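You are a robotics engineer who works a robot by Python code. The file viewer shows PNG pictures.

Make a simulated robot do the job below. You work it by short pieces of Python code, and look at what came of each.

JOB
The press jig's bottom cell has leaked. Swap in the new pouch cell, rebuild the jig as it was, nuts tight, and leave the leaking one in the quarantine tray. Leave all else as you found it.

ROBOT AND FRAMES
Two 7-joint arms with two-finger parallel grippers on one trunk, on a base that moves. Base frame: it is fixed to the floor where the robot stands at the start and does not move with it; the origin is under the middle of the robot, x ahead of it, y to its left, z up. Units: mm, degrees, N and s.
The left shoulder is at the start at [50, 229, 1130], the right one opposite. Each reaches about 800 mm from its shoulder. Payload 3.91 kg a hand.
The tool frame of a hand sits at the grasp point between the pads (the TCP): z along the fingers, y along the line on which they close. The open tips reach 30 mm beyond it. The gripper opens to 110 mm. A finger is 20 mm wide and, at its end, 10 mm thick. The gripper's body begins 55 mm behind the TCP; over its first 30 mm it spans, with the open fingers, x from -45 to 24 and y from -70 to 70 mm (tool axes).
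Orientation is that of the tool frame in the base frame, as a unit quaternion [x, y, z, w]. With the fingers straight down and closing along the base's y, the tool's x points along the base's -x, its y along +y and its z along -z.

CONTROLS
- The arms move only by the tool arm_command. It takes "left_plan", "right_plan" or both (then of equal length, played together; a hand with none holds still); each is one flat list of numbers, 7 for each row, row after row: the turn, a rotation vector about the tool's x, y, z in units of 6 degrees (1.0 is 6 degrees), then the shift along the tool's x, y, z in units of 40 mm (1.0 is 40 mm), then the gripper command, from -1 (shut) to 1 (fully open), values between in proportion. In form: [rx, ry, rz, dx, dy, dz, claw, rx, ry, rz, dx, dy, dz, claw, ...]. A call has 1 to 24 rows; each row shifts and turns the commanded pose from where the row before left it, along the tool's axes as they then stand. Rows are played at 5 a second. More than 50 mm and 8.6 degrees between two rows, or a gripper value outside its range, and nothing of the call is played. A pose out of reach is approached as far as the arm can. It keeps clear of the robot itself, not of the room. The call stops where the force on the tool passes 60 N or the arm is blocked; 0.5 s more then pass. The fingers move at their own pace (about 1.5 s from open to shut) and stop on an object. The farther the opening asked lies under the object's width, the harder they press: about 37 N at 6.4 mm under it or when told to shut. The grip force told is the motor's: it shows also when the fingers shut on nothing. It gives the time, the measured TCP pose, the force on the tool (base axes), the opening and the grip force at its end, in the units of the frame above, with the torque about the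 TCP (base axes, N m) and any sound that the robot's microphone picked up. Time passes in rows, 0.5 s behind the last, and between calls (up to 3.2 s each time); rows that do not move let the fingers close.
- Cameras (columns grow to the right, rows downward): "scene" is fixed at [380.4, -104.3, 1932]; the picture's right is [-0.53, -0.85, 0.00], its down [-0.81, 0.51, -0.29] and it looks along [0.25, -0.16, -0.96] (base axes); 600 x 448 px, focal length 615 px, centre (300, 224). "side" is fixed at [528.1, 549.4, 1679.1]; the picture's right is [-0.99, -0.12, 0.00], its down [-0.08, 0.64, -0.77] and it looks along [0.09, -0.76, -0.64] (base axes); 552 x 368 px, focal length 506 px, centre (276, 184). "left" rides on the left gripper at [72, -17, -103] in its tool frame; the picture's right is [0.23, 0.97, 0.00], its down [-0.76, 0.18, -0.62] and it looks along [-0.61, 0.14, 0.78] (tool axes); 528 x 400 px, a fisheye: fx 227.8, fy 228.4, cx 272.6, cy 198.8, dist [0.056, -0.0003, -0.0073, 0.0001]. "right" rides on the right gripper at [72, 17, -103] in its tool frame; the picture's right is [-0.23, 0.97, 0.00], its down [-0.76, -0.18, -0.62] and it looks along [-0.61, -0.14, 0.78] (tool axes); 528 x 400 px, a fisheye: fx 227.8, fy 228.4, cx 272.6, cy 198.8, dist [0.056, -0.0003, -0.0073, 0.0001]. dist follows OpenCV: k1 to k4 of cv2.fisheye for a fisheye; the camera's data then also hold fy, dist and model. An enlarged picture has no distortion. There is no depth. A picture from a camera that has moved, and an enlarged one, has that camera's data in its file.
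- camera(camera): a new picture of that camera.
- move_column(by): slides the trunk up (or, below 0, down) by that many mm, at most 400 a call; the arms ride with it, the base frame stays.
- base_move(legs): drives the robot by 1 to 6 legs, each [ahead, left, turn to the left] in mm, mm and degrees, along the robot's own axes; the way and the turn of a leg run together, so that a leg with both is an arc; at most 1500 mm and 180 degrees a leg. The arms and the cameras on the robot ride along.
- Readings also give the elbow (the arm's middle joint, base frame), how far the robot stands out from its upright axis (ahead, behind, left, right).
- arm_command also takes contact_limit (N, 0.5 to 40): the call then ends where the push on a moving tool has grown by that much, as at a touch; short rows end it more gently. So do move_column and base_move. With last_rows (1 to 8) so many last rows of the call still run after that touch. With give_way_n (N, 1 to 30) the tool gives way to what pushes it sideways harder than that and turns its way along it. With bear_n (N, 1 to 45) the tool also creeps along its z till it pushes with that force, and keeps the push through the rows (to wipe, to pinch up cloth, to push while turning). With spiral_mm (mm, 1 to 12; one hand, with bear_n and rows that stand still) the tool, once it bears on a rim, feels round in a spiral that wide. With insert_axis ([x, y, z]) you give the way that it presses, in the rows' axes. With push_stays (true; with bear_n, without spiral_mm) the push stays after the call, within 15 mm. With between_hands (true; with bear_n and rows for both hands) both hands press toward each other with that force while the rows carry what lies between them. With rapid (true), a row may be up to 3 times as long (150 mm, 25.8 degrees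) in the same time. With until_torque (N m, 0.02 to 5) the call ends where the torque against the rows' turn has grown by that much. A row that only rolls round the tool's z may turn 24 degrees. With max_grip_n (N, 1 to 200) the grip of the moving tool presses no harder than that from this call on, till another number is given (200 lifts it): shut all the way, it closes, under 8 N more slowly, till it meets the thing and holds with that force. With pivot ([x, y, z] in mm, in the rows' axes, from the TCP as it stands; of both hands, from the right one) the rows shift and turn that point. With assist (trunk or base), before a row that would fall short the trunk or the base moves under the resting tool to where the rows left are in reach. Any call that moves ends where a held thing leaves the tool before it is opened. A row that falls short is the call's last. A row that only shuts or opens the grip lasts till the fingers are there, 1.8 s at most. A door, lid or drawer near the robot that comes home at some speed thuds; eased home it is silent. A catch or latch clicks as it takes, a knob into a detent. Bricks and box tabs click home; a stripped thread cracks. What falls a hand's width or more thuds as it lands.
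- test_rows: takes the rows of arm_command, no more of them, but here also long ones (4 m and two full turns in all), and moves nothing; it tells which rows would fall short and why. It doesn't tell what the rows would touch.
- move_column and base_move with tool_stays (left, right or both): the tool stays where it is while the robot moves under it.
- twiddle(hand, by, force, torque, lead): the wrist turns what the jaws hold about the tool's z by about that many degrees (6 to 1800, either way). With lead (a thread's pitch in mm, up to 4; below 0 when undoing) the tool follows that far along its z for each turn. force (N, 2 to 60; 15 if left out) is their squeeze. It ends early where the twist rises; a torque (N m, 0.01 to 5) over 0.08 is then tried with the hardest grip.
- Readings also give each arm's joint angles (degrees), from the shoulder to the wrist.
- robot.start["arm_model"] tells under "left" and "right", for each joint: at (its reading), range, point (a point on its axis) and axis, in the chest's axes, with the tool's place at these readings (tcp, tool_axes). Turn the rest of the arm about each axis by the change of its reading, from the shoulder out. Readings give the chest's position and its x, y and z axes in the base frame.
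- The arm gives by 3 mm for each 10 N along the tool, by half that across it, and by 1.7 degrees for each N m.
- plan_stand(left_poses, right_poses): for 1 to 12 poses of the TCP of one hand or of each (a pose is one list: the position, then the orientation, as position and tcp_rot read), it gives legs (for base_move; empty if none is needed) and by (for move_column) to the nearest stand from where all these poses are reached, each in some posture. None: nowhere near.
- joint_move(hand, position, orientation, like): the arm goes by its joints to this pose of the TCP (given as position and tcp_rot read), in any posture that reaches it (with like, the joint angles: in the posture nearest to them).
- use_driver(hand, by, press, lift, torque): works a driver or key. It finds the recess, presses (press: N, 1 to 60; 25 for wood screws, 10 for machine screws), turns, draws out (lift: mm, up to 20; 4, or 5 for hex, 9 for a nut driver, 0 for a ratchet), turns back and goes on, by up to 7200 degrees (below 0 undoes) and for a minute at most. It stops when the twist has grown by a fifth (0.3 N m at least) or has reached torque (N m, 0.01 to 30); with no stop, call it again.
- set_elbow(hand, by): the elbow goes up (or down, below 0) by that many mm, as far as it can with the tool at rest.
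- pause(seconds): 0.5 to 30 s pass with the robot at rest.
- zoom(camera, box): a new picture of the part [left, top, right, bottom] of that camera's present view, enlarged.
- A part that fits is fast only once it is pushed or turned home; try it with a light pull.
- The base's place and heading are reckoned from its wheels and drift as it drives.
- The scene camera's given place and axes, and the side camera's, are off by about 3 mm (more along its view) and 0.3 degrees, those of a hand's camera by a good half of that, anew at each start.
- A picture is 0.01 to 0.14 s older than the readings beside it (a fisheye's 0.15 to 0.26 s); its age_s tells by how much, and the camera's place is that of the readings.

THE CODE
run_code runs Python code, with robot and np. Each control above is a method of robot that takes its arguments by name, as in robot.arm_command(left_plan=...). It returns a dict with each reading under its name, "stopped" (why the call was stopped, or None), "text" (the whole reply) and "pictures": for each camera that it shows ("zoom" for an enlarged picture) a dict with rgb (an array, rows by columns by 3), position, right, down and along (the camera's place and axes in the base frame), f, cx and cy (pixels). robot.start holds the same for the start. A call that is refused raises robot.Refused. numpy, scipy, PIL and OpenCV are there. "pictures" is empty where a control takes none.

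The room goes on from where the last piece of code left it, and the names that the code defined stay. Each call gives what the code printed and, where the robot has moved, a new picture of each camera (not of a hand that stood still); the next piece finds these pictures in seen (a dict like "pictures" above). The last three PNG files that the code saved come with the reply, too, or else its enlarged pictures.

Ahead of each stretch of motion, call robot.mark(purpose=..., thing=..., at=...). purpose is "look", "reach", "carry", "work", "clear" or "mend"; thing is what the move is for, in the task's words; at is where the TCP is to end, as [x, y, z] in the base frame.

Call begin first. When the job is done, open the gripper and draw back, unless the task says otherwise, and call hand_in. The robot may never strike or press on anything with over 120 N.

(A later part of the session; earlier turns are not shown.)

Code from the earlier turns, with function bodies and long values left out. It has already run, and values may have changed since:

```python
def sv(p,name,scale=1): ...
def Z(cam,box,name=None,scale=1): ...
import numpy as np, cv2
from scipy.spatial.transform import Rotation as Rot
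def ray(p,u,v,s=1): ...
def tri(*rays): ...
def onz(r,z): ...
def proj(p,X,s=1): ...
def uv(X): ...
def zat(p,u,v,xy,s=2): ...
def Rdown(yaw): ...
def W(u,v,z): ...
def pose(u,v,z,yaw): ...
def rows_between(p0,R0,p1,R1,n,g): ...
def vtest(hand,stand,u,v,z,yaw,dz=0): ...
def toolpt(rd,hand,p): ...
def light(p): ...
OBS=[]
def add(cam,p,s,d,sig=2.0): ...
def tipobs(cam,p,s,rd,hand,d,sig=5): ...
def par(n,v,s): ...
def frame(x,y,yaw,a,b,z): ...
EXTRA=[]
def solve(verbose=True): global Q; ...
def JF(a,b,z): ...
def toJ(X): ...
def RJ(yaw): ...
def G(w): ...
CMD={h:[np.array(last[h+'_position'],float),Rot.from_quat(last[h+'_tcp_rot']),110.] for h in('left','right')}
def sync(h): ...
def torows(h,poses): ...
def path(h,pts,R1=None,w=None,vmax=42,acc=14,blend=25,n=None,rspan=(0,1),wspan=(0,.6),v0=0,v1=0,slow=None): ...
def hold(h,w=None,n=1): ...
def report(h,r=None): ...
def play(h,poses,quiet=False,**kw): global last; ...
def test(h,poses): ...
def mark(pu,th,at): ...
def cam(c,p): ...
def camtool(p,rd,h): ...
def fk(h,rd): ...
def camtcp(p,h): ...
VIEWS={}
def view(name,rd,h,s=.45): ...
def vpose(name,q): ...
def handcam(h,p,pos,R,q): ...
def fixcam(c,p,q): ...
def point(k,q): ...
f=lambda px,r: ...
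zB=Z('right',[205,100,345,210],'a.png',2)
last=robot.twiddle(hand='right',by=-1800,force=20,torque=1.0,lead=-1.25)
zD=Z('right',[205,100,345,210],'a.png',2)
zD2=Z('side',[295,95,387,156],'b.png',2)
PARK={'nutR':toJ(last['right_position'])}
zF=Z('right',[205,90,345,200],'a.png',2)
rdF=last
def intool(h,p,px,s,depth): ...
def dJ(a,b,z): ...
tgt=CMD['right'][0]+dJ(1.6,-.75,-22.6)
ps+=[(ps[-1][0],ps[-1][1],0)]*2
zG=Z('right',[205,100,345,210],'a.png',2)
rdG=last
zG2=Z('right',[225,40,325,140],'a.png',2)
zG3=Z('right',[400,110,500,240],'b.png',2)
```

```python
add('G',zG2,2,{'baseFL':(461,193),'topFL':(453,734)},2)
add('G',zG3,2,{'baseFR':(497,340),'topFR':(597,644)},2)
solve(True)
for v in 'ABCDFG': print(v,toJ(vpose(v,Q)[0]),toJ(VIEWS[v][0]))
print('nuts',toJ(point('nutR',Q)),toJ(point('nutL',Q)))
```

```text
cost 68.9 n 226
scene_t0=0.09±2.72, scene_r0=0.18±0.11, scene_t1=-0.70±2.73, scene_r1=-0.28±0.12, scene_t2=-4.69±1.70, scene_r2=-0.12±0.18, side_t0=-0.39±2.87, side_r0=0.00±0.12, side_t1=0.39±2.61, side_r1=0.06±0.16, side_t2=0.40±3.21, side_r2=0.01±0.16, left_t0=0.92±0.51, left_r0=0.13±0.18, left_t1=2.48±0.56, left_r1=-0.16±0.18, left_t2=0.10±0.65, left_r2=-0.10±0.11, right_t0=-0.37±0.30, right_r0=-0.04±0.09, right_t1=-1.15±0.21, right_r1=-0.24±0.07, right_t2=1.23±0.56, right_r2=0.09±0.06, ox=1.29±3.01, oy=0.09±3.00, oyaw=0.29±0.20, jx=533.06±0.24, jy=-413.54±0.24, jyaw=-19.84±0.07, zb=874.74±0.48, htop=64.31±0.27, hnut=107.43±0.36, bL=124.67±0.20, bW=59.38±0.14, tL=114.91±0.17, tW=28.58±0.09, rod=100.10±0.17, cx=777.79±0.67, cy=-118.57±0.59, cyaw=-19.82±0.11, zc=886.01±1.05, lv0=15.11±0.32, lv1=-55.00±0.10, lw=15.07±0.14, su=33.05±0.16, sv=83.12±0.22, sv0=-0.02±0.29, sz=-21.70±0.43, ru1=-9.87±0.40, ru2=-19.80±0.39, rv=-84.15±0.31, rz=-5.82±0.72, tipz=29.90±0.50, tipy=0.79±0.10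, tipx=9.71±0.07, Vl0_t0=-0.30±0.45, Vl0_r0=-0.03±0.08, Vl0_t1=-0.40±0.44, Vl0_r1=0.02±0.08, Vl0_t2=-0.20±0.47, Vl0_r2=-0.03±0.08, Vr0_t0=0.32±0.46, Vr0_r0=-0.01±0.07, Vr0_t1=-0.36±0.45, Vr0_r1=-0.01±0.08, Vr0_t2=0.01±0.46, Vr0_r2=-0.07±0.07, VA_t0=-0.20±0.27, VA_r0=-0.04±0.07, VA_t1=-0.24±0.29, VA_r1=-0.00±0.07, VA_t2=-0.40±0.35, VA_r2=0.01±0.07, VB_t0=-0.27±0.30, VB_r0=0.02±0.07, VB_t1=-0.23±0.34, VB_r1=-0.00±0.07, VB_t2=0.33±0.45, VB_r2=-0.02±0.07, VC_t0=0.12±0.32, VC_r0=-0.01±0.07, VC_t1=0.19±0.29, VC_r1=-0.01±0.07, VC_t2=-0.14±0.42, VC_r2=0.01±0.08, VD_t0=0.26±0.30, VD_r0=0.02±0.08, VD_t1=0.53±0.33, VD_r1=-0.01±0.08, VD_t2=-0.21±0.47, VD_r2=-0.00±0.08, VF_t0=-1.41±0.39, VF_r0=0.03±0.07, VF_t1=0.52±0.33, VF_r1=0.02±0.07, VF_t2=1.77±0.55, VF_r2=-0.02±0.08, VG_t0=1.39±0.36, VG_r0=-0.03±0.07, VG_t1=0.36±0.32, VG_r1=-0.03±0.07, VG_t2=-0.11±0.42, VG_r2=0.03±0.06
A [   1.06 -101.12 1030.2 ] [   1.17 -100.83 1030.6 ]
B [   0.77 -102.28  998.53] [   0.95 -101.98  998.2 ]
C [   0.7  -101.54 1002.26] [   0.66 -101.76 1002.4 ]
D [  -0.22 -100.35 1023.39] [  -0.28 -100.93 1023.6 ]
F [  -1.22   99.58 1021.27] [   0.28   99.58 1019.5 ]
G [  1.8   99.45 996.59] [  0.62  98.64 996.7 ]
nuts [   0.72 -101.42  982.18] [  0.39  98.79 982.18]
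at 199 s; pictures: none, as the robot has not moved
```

```python
OBS[:]=[o for o in OBS if o[0]!='F']
def rollrows(total,g,first=(8,16),top=24,lastv=(12,)):
    a=abs(total)-sum(first)-sum(lastv);n=int(np.ceil(a/top-1e-9));st_=list(first)+[a/n]*n+list(lastv)
    rows=[]
    for s in st_: rows+=[np.sign(total)*0,0,np.sign(total)*s/6,0,0,0,g]
    return [float(x) for x in rows]
def raw(h,rows,quiet=False,**kw):
    global last
    last=robot.arm_command(**{h+'_plan':[float(x) for x in rows]},**kw)
    p,R,w=CMD[h];pv=np.array(kw.get('pivot',[0,0,0]),float)
    for r in np.array(rows).reshape(-1,7):
        c=p+R.apply(pv+r[3:6]*40);R=R*Rot.from_rotvec(r[:3]*6,degrees=True);p=c-R.apply(pv);w=(r[6]+1)*55
    CMD[h]=[p,R,w]
    if not quiet: report(h);print('    j',last[h+'_joint angles'])
    return last
mark('work','left nut',JF(0.4,98.8,997))
raw('right',rollrows(-208,-1,first=(4,6,8,14),top=20),pivot=[-1.5,-.35,0])
```

```text
[right t=201.9] J=[ -0.2  97.8 997. ] meas-cmd=[ 0.6  1.6 -0.4] drot=[ 0.   -0.    0.37] F=[0.5 4.3 0.6] T=[ 0.05  0.02 -0.05] w=28.7 gf=36.8 stop=None
    right joints allow a turn about the tool's z of: [320.0, -20.0]
    j [92.6, -11.0, -85.9, 75.5, -88.4, 94.2, -152.0]
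at 202 s; pictures: scene, right, side
```

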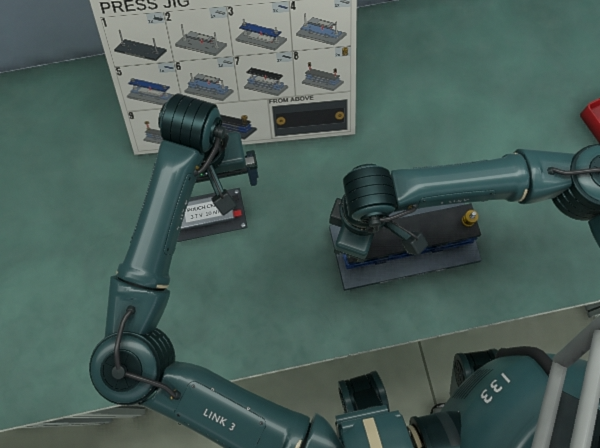

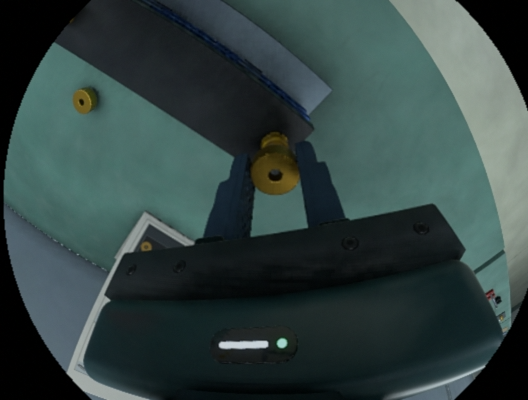

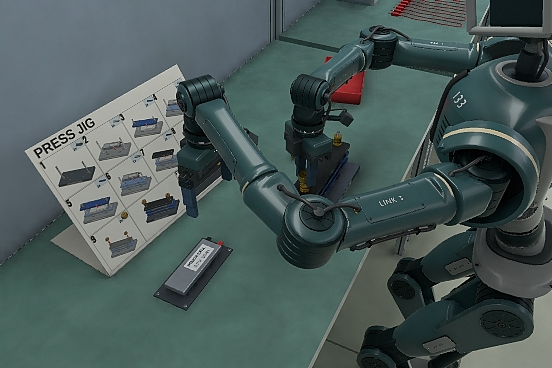

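```python
def regrip(h,back,shift_world,wopen=39,**kw):
    R=CMD[h][1];s=R.inv().apply(shift_world)/40;sg=np.sign(back)
    rows=[0,0,0,0,0,0,G(wopen)]+[0,0,sg*8/6,*s,G(wopen)]+rollrows(back-sg*8,G(wopen),first=(18,),lastv=(12,))+[0,0,0,0,0,0,-1]
    return raw(h,rows,**kw)
sh=CMD['right'][1].apply([-1.5,-.35,0])+dJ(0,.53,2.6)
regrip('right',306,sh)
raw('right',rollrows(-308,-1))
zH=Z('side',[262,140,354,201],'b.png',2)
```

```text
[right t=206.3] J=[  1.2  98.5 998.3] meas-cmd=[ 0.9  0.7 -1.7] drot=[ 0.01 -0.26  0.04] F=[-0.2 -0.7 -0.2] T=[0.01 0.06 0.02] w=28.3 gf=36.8 stop=None
    right joints allow a turn about the tool's z of: [20.0, -320.0]
    j [96.1, -11.1, -88.6, 75.1, -84.5, 91.7, 153.9]
[right t=209.8] J=[   0.9   99.  1000. ] meas-cmd=[0.6 1.1 0. ] drot=[-0.09 -0.07  0.18] F=[0.5 0.4 0.1] T=[-0.04  0.01 -0.02] w=28.3 gf=37.3 stop=None
    right joints allow a turn about the tool's z of: [320.0, -10.0]
    j [93.4, -11.3, -85.4, 74.8, -87.9, 94.7, -154.0]
at 210 s; pictures: scene, side, b.png
```

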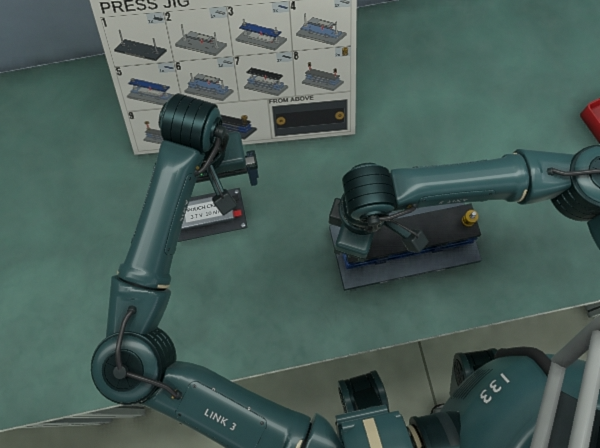

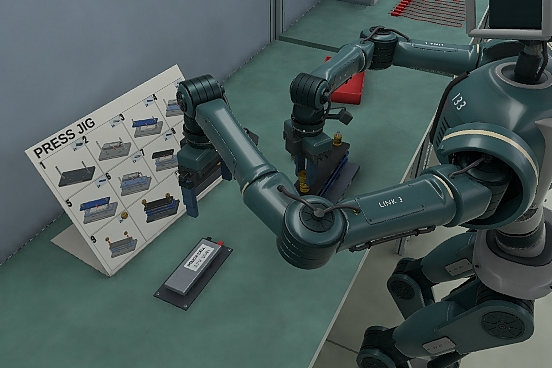

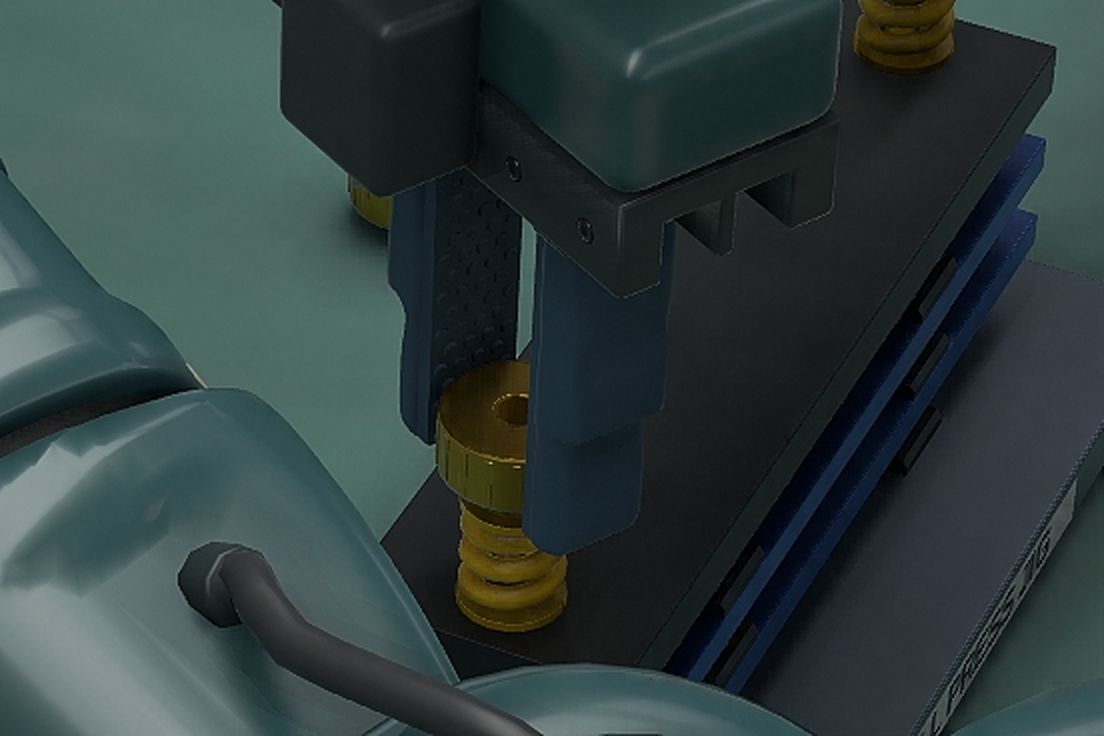

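```python
for i in range(3):
    regrip('right',310,dJ(0,0,1.07),max_grip_n=20)
    r=raw('right',rollrows(-310,-1))
    if r['stopped'] or np.linalg.norm(r['right_force'])>12: break
else:
    p0=CMD['right'][0].copy();print('cmd',toJ(p0))
    mark('carry','left nut',p0+[0,0,16])
    play('right',path('right',[p0+[0,0,16]],vmax=5,acc=1.5),contact_limit=6)
zH=Z('side',[262,140,354,201],'b.png',2)
```

```text
[right t=214.6] J=[   0.9   99.3 1000.2] meas-cmd=[ 0.6  1.4 -0.9] drot=[-0.2  -0.16 -0.06] F=[0.1 0.1 0.2] T=[-0.02  0.    0.02] w=28.8 gf=18.4 stop=None
    right joints allow a turn about the tool's z of: [20.0, -320.0]
    j [95.6, -11.2, -88.5, 75.0, -84.9, 91.8, 156.1]
[right t=218.0] J=[  -1.    99.1 1002. ] meas-cmd=[-1.4  1.3  0.9] drot=[ 0.15 -0.18  0.29] F=[0.3 2.3 2.1] T=[ 0.    0.   -0.01] w=28.8 gf=17.9 stop=None
    right joints allow a turn about the tool's z of: [320.0, -10.0]
    j [93.2, -11.1, -84.9, 75.3, -88.3, 94.8, -154.0]
[right t=222.9] J=[  -0.6   98.1 1002.7] meas-cmd=[-0.9  0.3  0.6] drot=[ 0.16 -0.2   0.1 ] F=[ 0.3 -0.8  0. ] T=[-0.02  0.02  0.01] w=29.1 gf=17.6 stop=None
    right joints allow a turn about the tool's z of: [10.0, -320.0]
    j [96.1, -11.0, -88.6, 75.2, -84.5, 91.7, 155.9]
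[right t=226.3] J=[  -0.2   99.  1001.6] meas-cmd=[-0.5  1.2 -0.5] drot=[ 0.06 -0.25  0.18] F=[1.1 0.5 4.9] T=[ 0.05  0.12 -0.03] w=29.2 gf=18.3 stop=None
    right joints allow a turn about the tool's z of: [320.0, -10.0]
    j [92.7, -11.3, -84.7, 75.1, -88.9, 95.1, -153.9]
[right t=231.4] J=[   0.3   98.9 1002. ] meas-cmd=[-0.   1.1 -1.2] drot=[ 0.06 -0.15  0.1 ] F=[-0.2  0.5 -0.3] T=[0.03 0.04 0.01] w=28.7 gf=17.2 stop=None
    right joints allow a turn about the tool's z of: [10.0, -320.0]
    j [96.5, -11.0, -88.9, 75.0, -83.9, 91.5, 155.8]
[right t=234.8] J=[   0.7   99.2 1003.4] meas-cmd=[0.4 1.4 0.2] drot=[ 0.22 -0.26 -0.08] F=[-0.2  0.2  2.3] T=[0.02 0.1  0.01] w=28.6 gf=18.1 stop=None
    right joints allow a turn about the tool's z of: [320.0, -10.0]
    j [93.5, -11.1, -85.3, 75.2, -87.9, 94.6, -153.8]
cmd [   0.33   97.83 1003.21]
[right t=236.3] J=[   1.1   98.2 1018.5] meas-cmd=[ 0.8  0.3 -0.7] drot=[ 0.06 -0.25 -0.08] F=[ 0.4 -0.2 -0.9] T=[-0.02 -0.02 -0.05] w=28.6 gf=17.1 stop=None
    right joints allow a turn about the tool's z of: [330.0, -10.0]
at 236 s; pictures: scene, right, side, b.png
```

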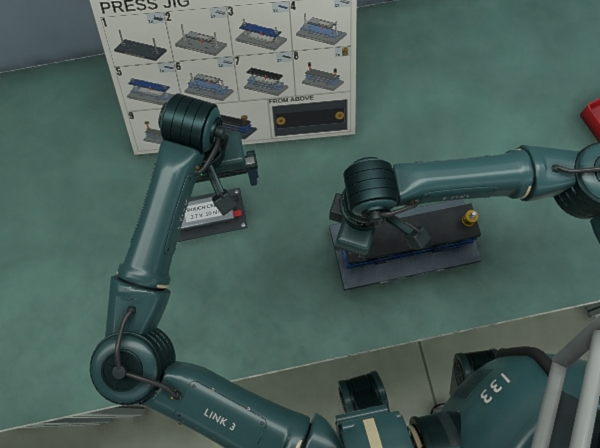

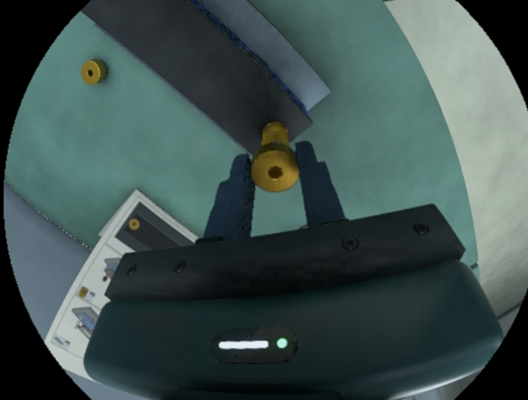

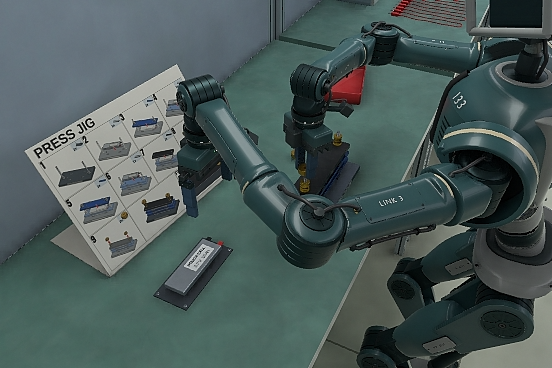

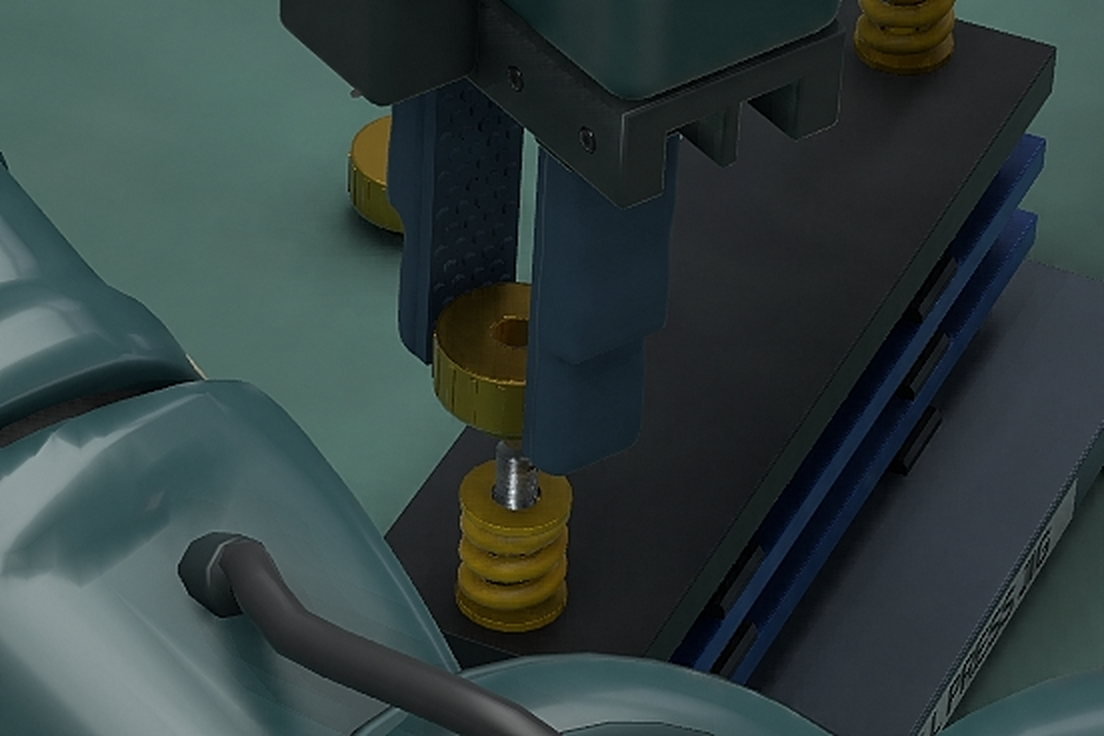

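```python
LOG={'right':[],'left':[]}
def fold(h,dp,dr=(0,0,0)):
    CMD[h][0]=CMD[h][0]+dJ(*dp);CMD[h][1]=Rot.from_rotvec(dJ(*dr),degrees=True)*CMD[h][1]
fold('right',(0,1.0,-.3),(.05,-.19,.09))
zI=Z('right',[205,100,345,210]);
ps=path('right',[JF(0.3,98.8,1036),JF(110,50,1036),JF(110,50,897)],RJ(-90),blend=[15,60],vmax=35,acc=10,rspan=(0,.93))
print(len(ps),test('right',ps))
mark('carry','left nut',JF(110,50,892.5))
play('right',ps)
play('right',path('right',[JF(110,50,888)],vmax=2,acc=2),contact_limit=3)
PARK['nutL']=toJ(last['right_position'])
```

```text
23 every row is in reach
[right t=241.2] J=[110.1  49.2 896.8] meas-cmd=[ 0.1 -0.8 -0.2] drot=[ 0.03 -0.16 -0.27] F=[ 0.6 -0.8 -0.2] T=[ 0.01  0.03 -0.03] w=28.6 gf=17.6 stop=None
    right joints allow a turn about the tool's z of: [200.0, -140.0]
[right t=242.6] J=[109.7  48.9 894.1] meas-cmd=[-0.3 -1.1  6.1] drot=[-0.13 -0.19 -0.27] F=[-0.  -1.7  0.8] T=[-0.03 -0.03  0.01] w=28.6 gf=17.0 stop=stopped in row 5 (right hand): the force on the tool changed by as much as was asked; the commanded pose now lies on the row's line, as far along as the tool got
    right joints allow a turn about the tool's z of: [200.0, -140.0] | stopped in row 5 (right hand): the force on the tool changed by as much as was asked; the commanded pose now lies on the row's line, as far along as the tool got
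at 243 s; pictures: scene, right, side, 106_zoom.png
```

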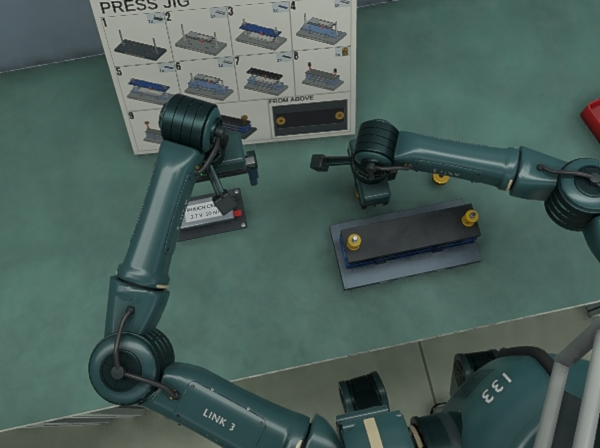

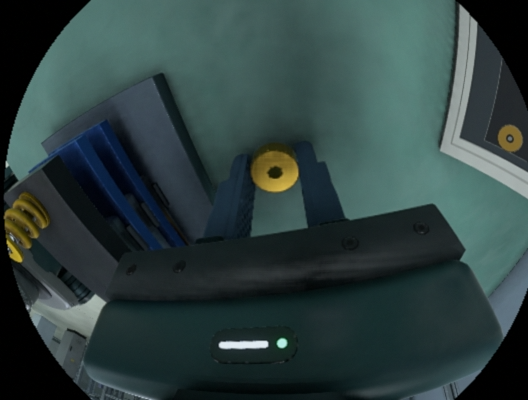

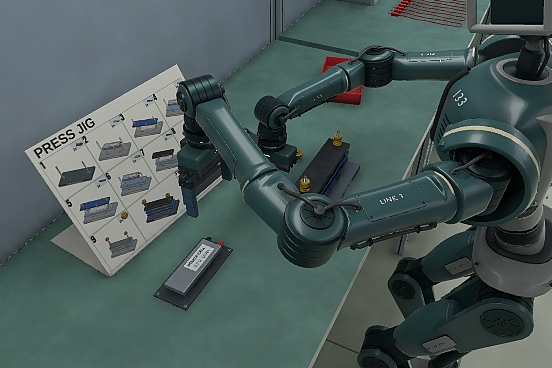

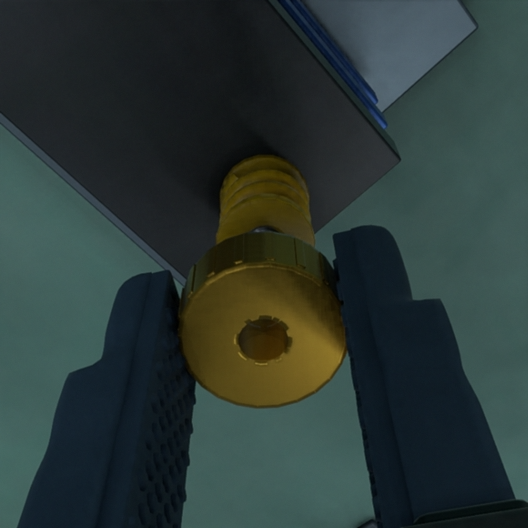

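```python
CMD['right'][0][2]=893.4;fold('right',(0,-.6,0),(0,-.1,-.25))
ps=hold('right',42,1);CMD['right'][2]=42
ps+=path('right',[JF(110,49.4,1030),JF(0.35,98.8,1030),JF(0.35,98.8,975)],RJ(-90),w=34,blend=[70,22],vmax=42,acc=12,wspan=(.4,.7),slow=(0,35,16))
ps+=[(ps[-1][0],ps[-1][1],0)]*2
print(len(ps),test('right',ps))
mark('reach','left spring',ps[-1][0])
play('right',ps,max_grip_n=12)
zJ=Z('right',[205,100,345,210],'a.png',2)
```

```text
18 every row is in reach
[right t=247.7] J=[  0.2  97.4 974.9] meas-cmd=[-0.1 -1.4 -0.1] drot=[-0.22  0.29  0.15] F=[-0.4 -0.  -0.9] T=[ 0.   -0.01  0.05] w=20.3 gf=9.5 stop=None
    right joints allow a turn about the tool's z of: [170.0, -160.0]
at 248 s; pictures: scene, right, side, a.png
```

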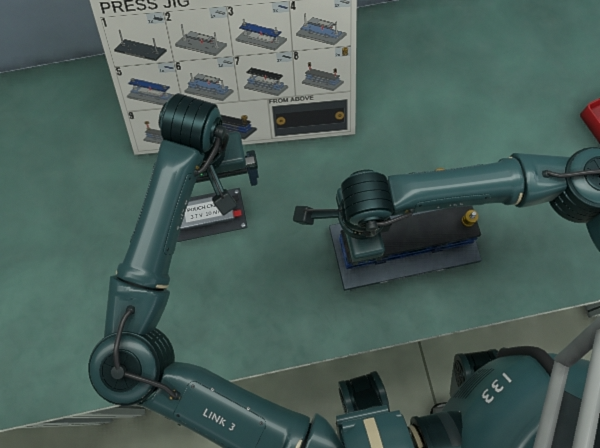

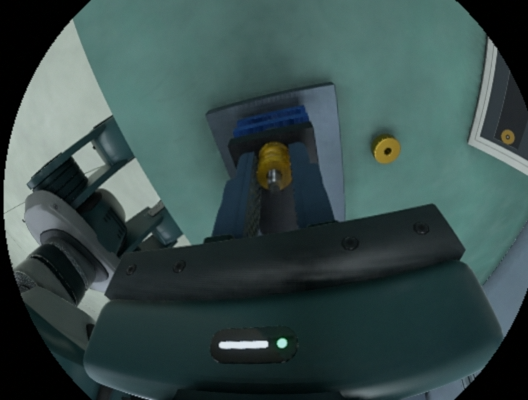

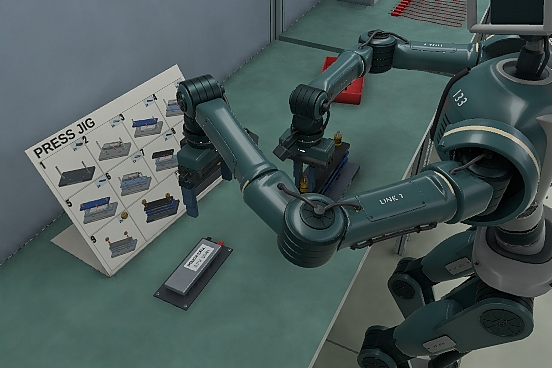

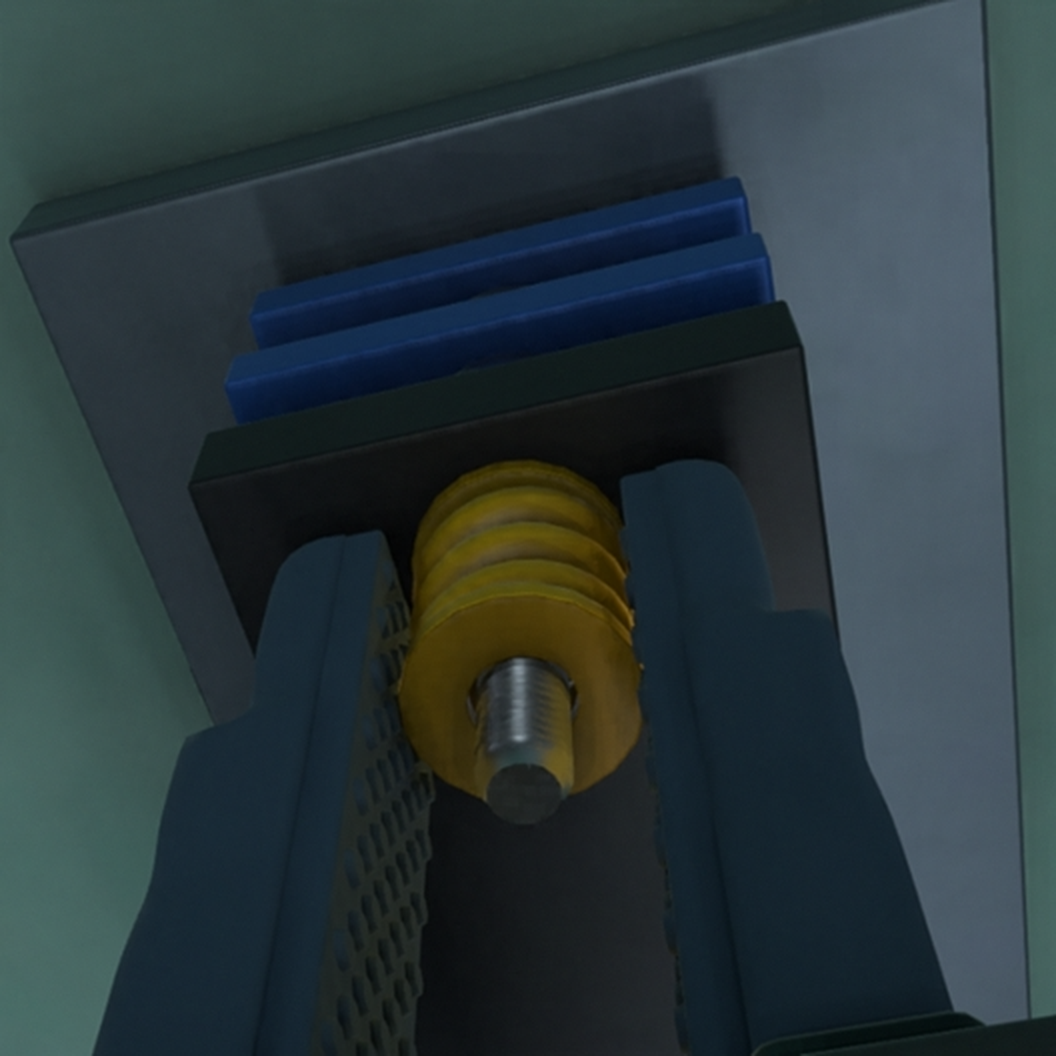

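```python
rdJ=last;view('J',rdJ,'right',.6)
par('hrod',102.5,2)
_p1=point
def point(k,q):
    if k=='rodL': return frame(q['jx'],q['jy'],q['jyaw'],0,q['rod'],q['zb']+q['hrod'])
    if k=='rodR': return frame(q['jx'],q['jy'],q['jyaw'],0,-q['rod'],q['zb']+q['hrod'])
    return _p1(k,q)
add('J',zJ,2,{'topNL':(190,487),'topFL':(803,345),'baseNL':(11,241),'rodL':(524,794)},2)
add('J',zJ,2,{('vt','J',1,-1):(383,530),('vt','J',1,1):(620,477)},3)
add('G',zG3,2,{'rodR':(562,912)},2);add('side',zD2,2,{'rodR':(520,438)},2)
solve(False);print('J',toJ(vpose('J',Q)[0]),toJ(point('rodL',Q)),toJ(point('rodR',Q)))
c=CMD['right'][0].copy()
ps=path('right',[c+[0,0,65],JF(110,0,1040),JF(110,0,900)],blend=[18,60],vmax=40,acc=10,slow=(42,0,13))
print(len(ps))
mark('carry','left spring',JF(110,0,896))
play('right',ps)
play('right',path('right',[JF(110,0,891)],vmax=2,acc=2),contact_limit=2.5)
PARK['sprL']=toJ(last['right_position'])
```

```text
J [  0.03  97.94 974.74] [  0.06  98.7  977.09] [   0.58 -101.38  977.09]
18
[right t=251.8] J=[108.1  -0.2 900.1] meas-cmd=[-1.9 -0.2  0.1] drot=[-0.22  0.29  0.15] F=[ 0.3 -0.4 -0.6] T=[-0.   -0.02  0.04] w=20.3 gf=9.9 stop=None
    right joints allow a turn about the tool's z of: [200.0, -140.0]
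[right t=253.4] J=[109.2  -0.4 895.6] meas-cmd=[-0.8 -0.4  4.6] drot=[-0.19  0.13  0.15] F=[-0.5 -0.9  1.1] T=[ 0.03 -0.01  0.  ] w=20.3 gf=10.1 stop=stopped in row 6 (right hand): the force on the tool changed by as much as was asked; the commanded pose now lies on the row's line, as far along as the tool got
    right joints allow a turn about the tool's z of: [200.0, -140.0] | stopped in row 6 (right hand): the force on the tool changed by as much as was asked; the commanded pose now lies on the row's line, as far along as the tool got
at 253 s; pictures: scene, right, side
```

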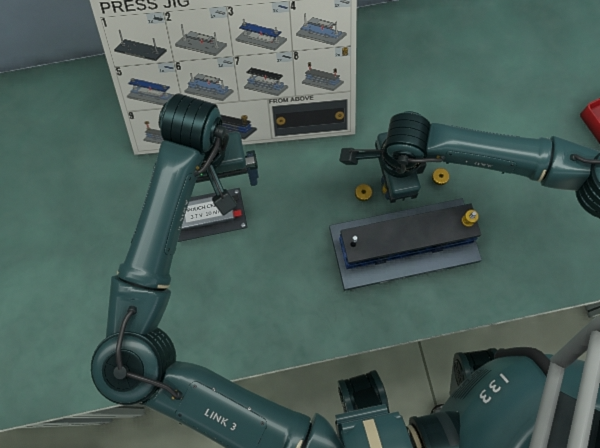

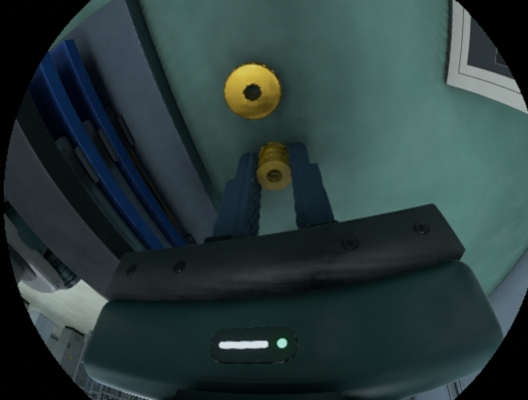

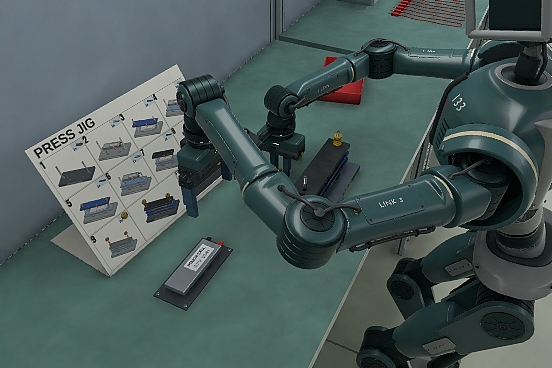

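```python
CMD['right'][0][2]=895.6;fold('right',(-.7,-.6,0),(-.2,.2,.15))
ps=hold('right',34,1);CMD['right'][2]=34
c=CMD['right'][0].copy()
ps+=path('right',[[c[0],c[1],1030],JF(0.6,-101.4,1030),JF(0.6,-101.4,975)],RJ(-90),blend=[70,22],vmax=42,acc=12,slow=(0,35,16))
ps+=[(ps[-1][0],ps[-1][1],0)]*2
mark('reach','right spring',ps[-1][0])
play('right',ps,max_grip_n=12)
zK=Z('right',[205,100,345,210],'a.png',2);rdK=last
```

```text
[right t=258.9] J=[   0.  -101.1  974.4] meas-cmd=[-0.6  0.3 -0.6] drot=[ 0.16  0.03 -0.01] F=[ 0.  -0.1  0.1] T=[ 0.01 -0.06 -0.01] w=20.3 gf=9.5 stop=None
    right joints allow a turn about the tool's z of: [180.0, -160.0]
at 259 s; pictures: scene, right, side, a.png
```

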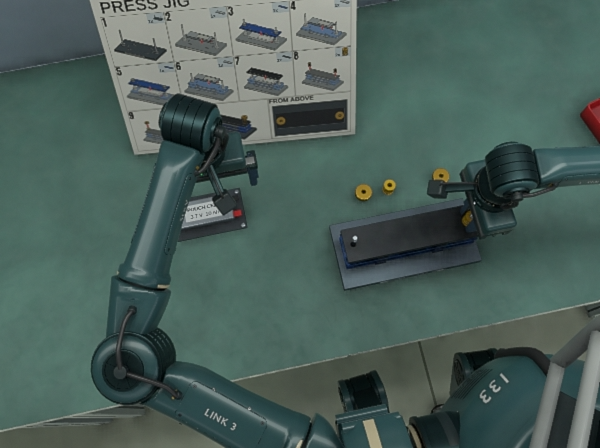

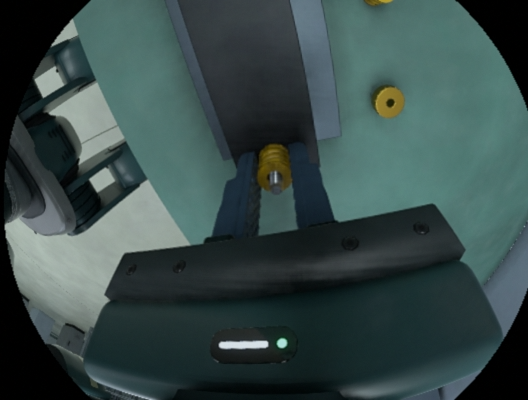

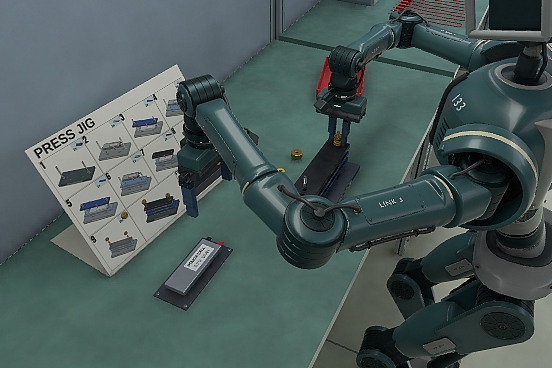

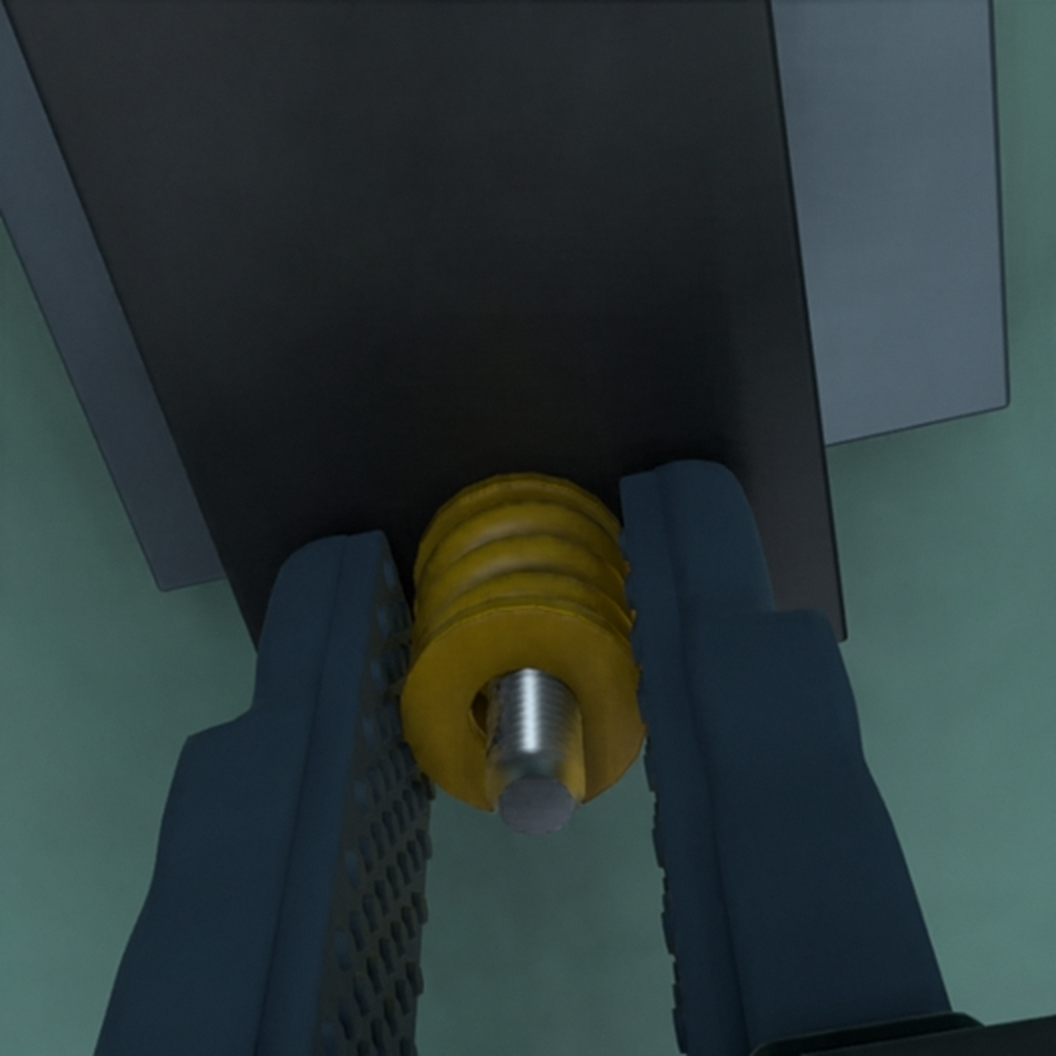

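```python
view('K',rdK,'right',.6)
add('K',zK,2,{'topFR':(847,638),'baseFR':(1010,404),'baseNR':(161,591),'rodR':(536,805)},2)
add('K',zK,2,{('vt','K',1,-1):(383,530),('vt','K',1,1):(620,477)},3)
solve(False);print('K',toJ(vpose('K',Q)[0]),toJ(point('rodL',Q)),toJ(point('rodR',Q)))
fold('right',(-.6,0,-.3))
c=CMD['right'][0].copy()
ps=path('right',[c+dJ(.6,0,6),c+dJ(.6,0,65),JF(110,-50,1040),JF(110,-50,899)],blend=[3,18,55],vmax=40,acc=10,slow=(42,0,13))
mark('carry','right spring',JF(110,-50,895))
play('right',ps)
play('right',path('right',[JF(110,-50,891)],vmax=2,acc=2),contact_limit=2.5)
PARK['sprR']=toJ(last['right_position'])
```

```text
K [  -0.22 -101.6   974.07] [  0.07  98.76 977.21] [   0.63 -101.36  977.21]
[right t=262.7] J=[111.4 -49.5 898.9] meas-cmd=[ 1.4  0.5 -0.1] drot=[ 0.16  0.03 -0.01] F=[ 0.6  0.6 -0.6] T=[-0.01  0.01 -0.02] w=20.3 gf=10.5 stop=None
    right joints allow a turn about the tool's z of: [200.0, -140.0]
[right t=264.2] J=[110.6 -50.3 895. ] meas-cmd=[ 0.6 -0.3  4. ] drot=[ 0.16  0.03 -0.01] F=[-0.8 -0.5 -0.1] T=[-0.    0.01  0.  ] w=20.3 gf=9.8 stop=stopped in row 5 (right hand): the force on the tool changed by as much as was asked; the commanded pose now lies on the row's line, as far along as the tool got
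    right joints allow a turn about the tool's z of: [200.0, -140.0] | stopped in row 5 (right hand): the force on the tool changed by as much as was asked; the commanded pose now lies on the row's line, as far along as the tool got
at 264 s; pictures: scene, right, side
```

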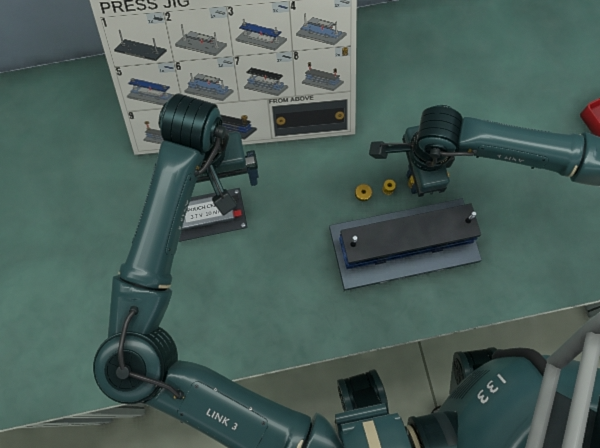

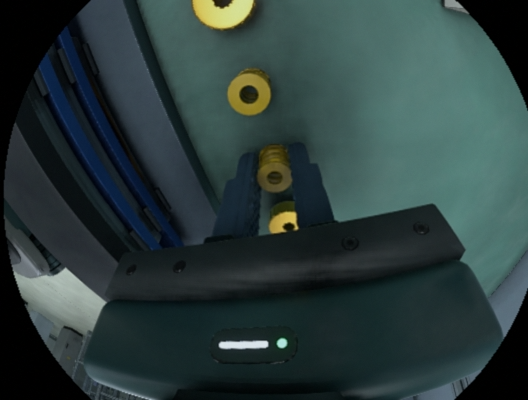

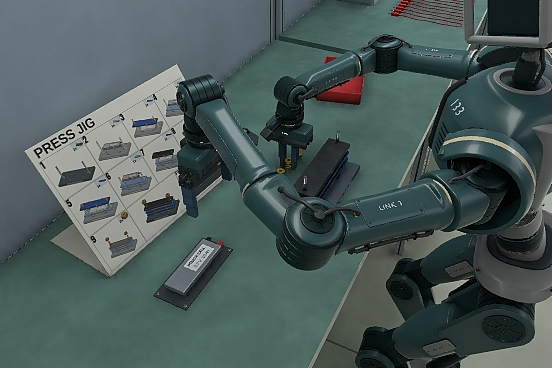

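```python
CMD['right'][0][2]=895.2;fold('right',(.6,0,0),(.12,0.03,0))
PARKW={k:JF(*v) for k,v in PARK.items()}
JX,JY,JYAW=Q['jx'],Q['jy'],Q['jyaw'];print(JX,JY,JYAW,{k:toJ(v) for k,v in PARKW.items()})
ps=hold('right',34,1);CMD['right'][2]=34
c=CMD['right'][0].copy()
ps+=path('right',[[c[0],c[1],1005],JF(0,0,1005),JF(0,0,958.8)],RJ(-90),w=74,blend=[60,25],vmax=42,acc=12,slow=(0,25,14),wspan=(.25,.6))
ps+=[(ps[-1][0],ps[-1][1],0)]*2
print(len(ps))
mark('reach','top plate',ps[-1][0])
play('right',ps,max_grip_n=200)
zL=Z('right',[170,80,370,230],'a.png',2);rdL=last
zL2=Z('side',[285,130,377,191],'b.png',2)
```

```text
532.8679376702167 -413.4569927898265 -19.776285015731865 {'nutR': array([109.88, -97.73, 895.9 ]), 'nutL': array([109.52,  49.85, 894.1 ]), 'sprL': array([108.84,   0.62, 895.6 ]), 'sprR': array([110.11, -49.3 , 895.  ])}
17
[right t=268.8] J=[  0.1   3.  958.3] meas-cmd=[ 0.1  3.  -0.5] drot=[-0.19  0.13 -0.17] F=[-0.6 -0.6  0.5] T=[-0.    0.01  0.  ] w=57.6 gf=37.2 stop=None
    right joints allow a turn about the tool's z of: [170.0, -170.0]
at 269 s; pictures: scene, right, side, a.png, b.png
```

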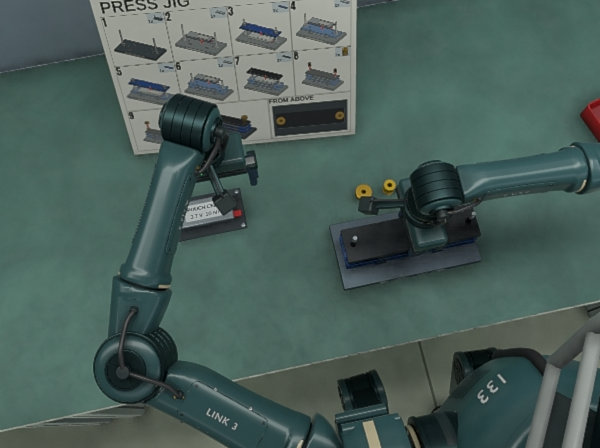

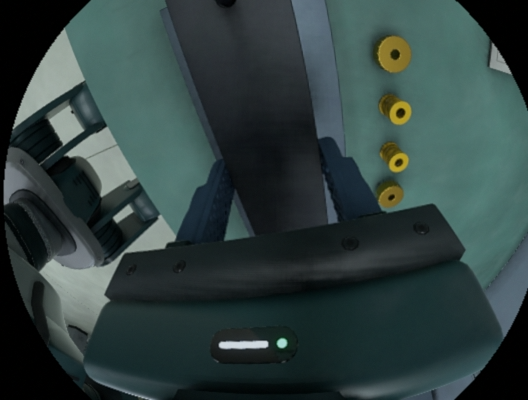

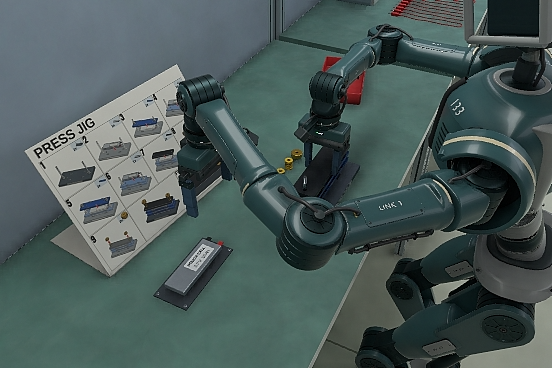

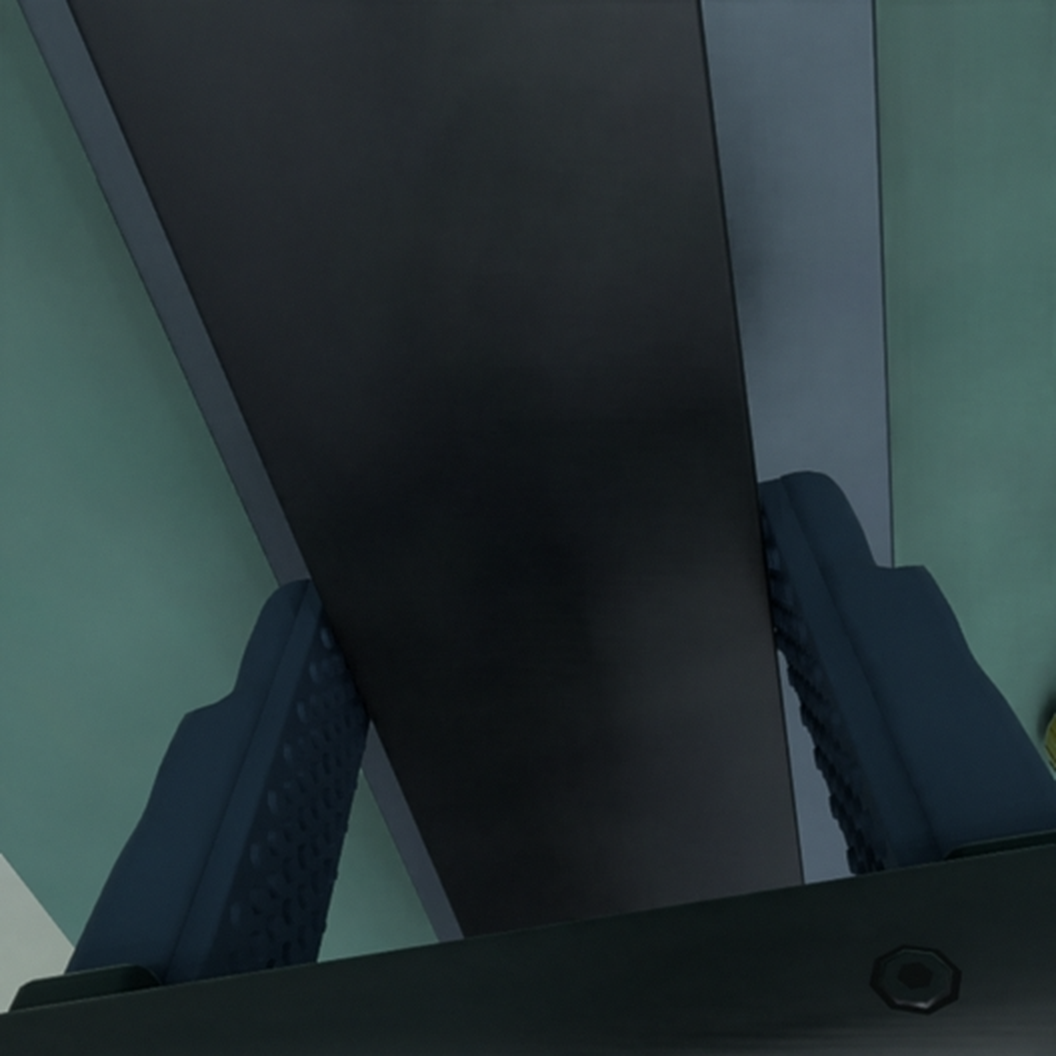

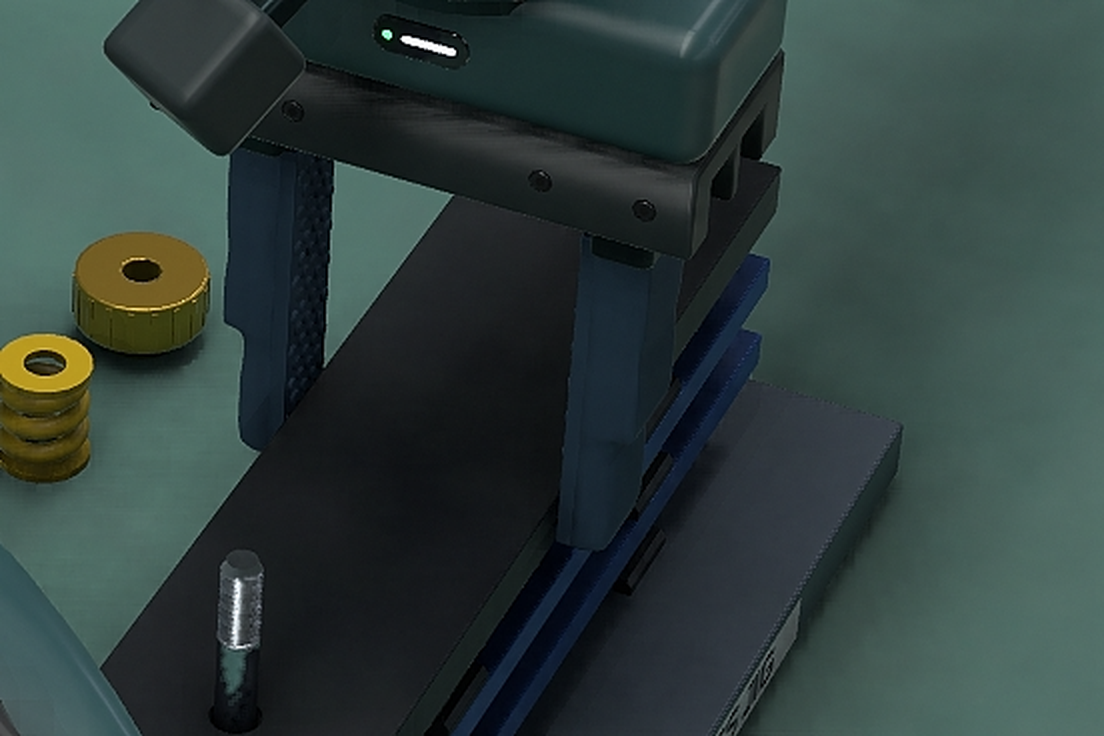

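```python
zL3=Z('right',[165,0,305,10],'a.png',2)
zL4=Z('scene',[315,210,415,285],'b.png',2)
print(light(zL3))
for k in ['rodL','topNL','topFL','baseNL','baseFL']:
    print(k,proj(handcam('right',zL3,CMD['right'][0],CMD['right'][1],Q),point(k,Q),2))
```

```text
{'position': array([ 574.7, -350.5, 1062.7]), 'right': array([ 0.84, -0.55, -0.  ]), 'down': array([-0.42, -0.66,  0.62]), 'along': array([-0.34, -0.52, -0.78]), 'f': 623.0, 'cx': 413.4, 'cy': 968.1, 'age_s': 0.238}
rodL [286.49 177.9 ]
topNL [-52.26 267.58]
topFL [ 879.2  -132.21]
baseNL [-28.74 503.82]
baseFL [1184.96   22.74]
at 269 s; pictures: a.png, b.png
```

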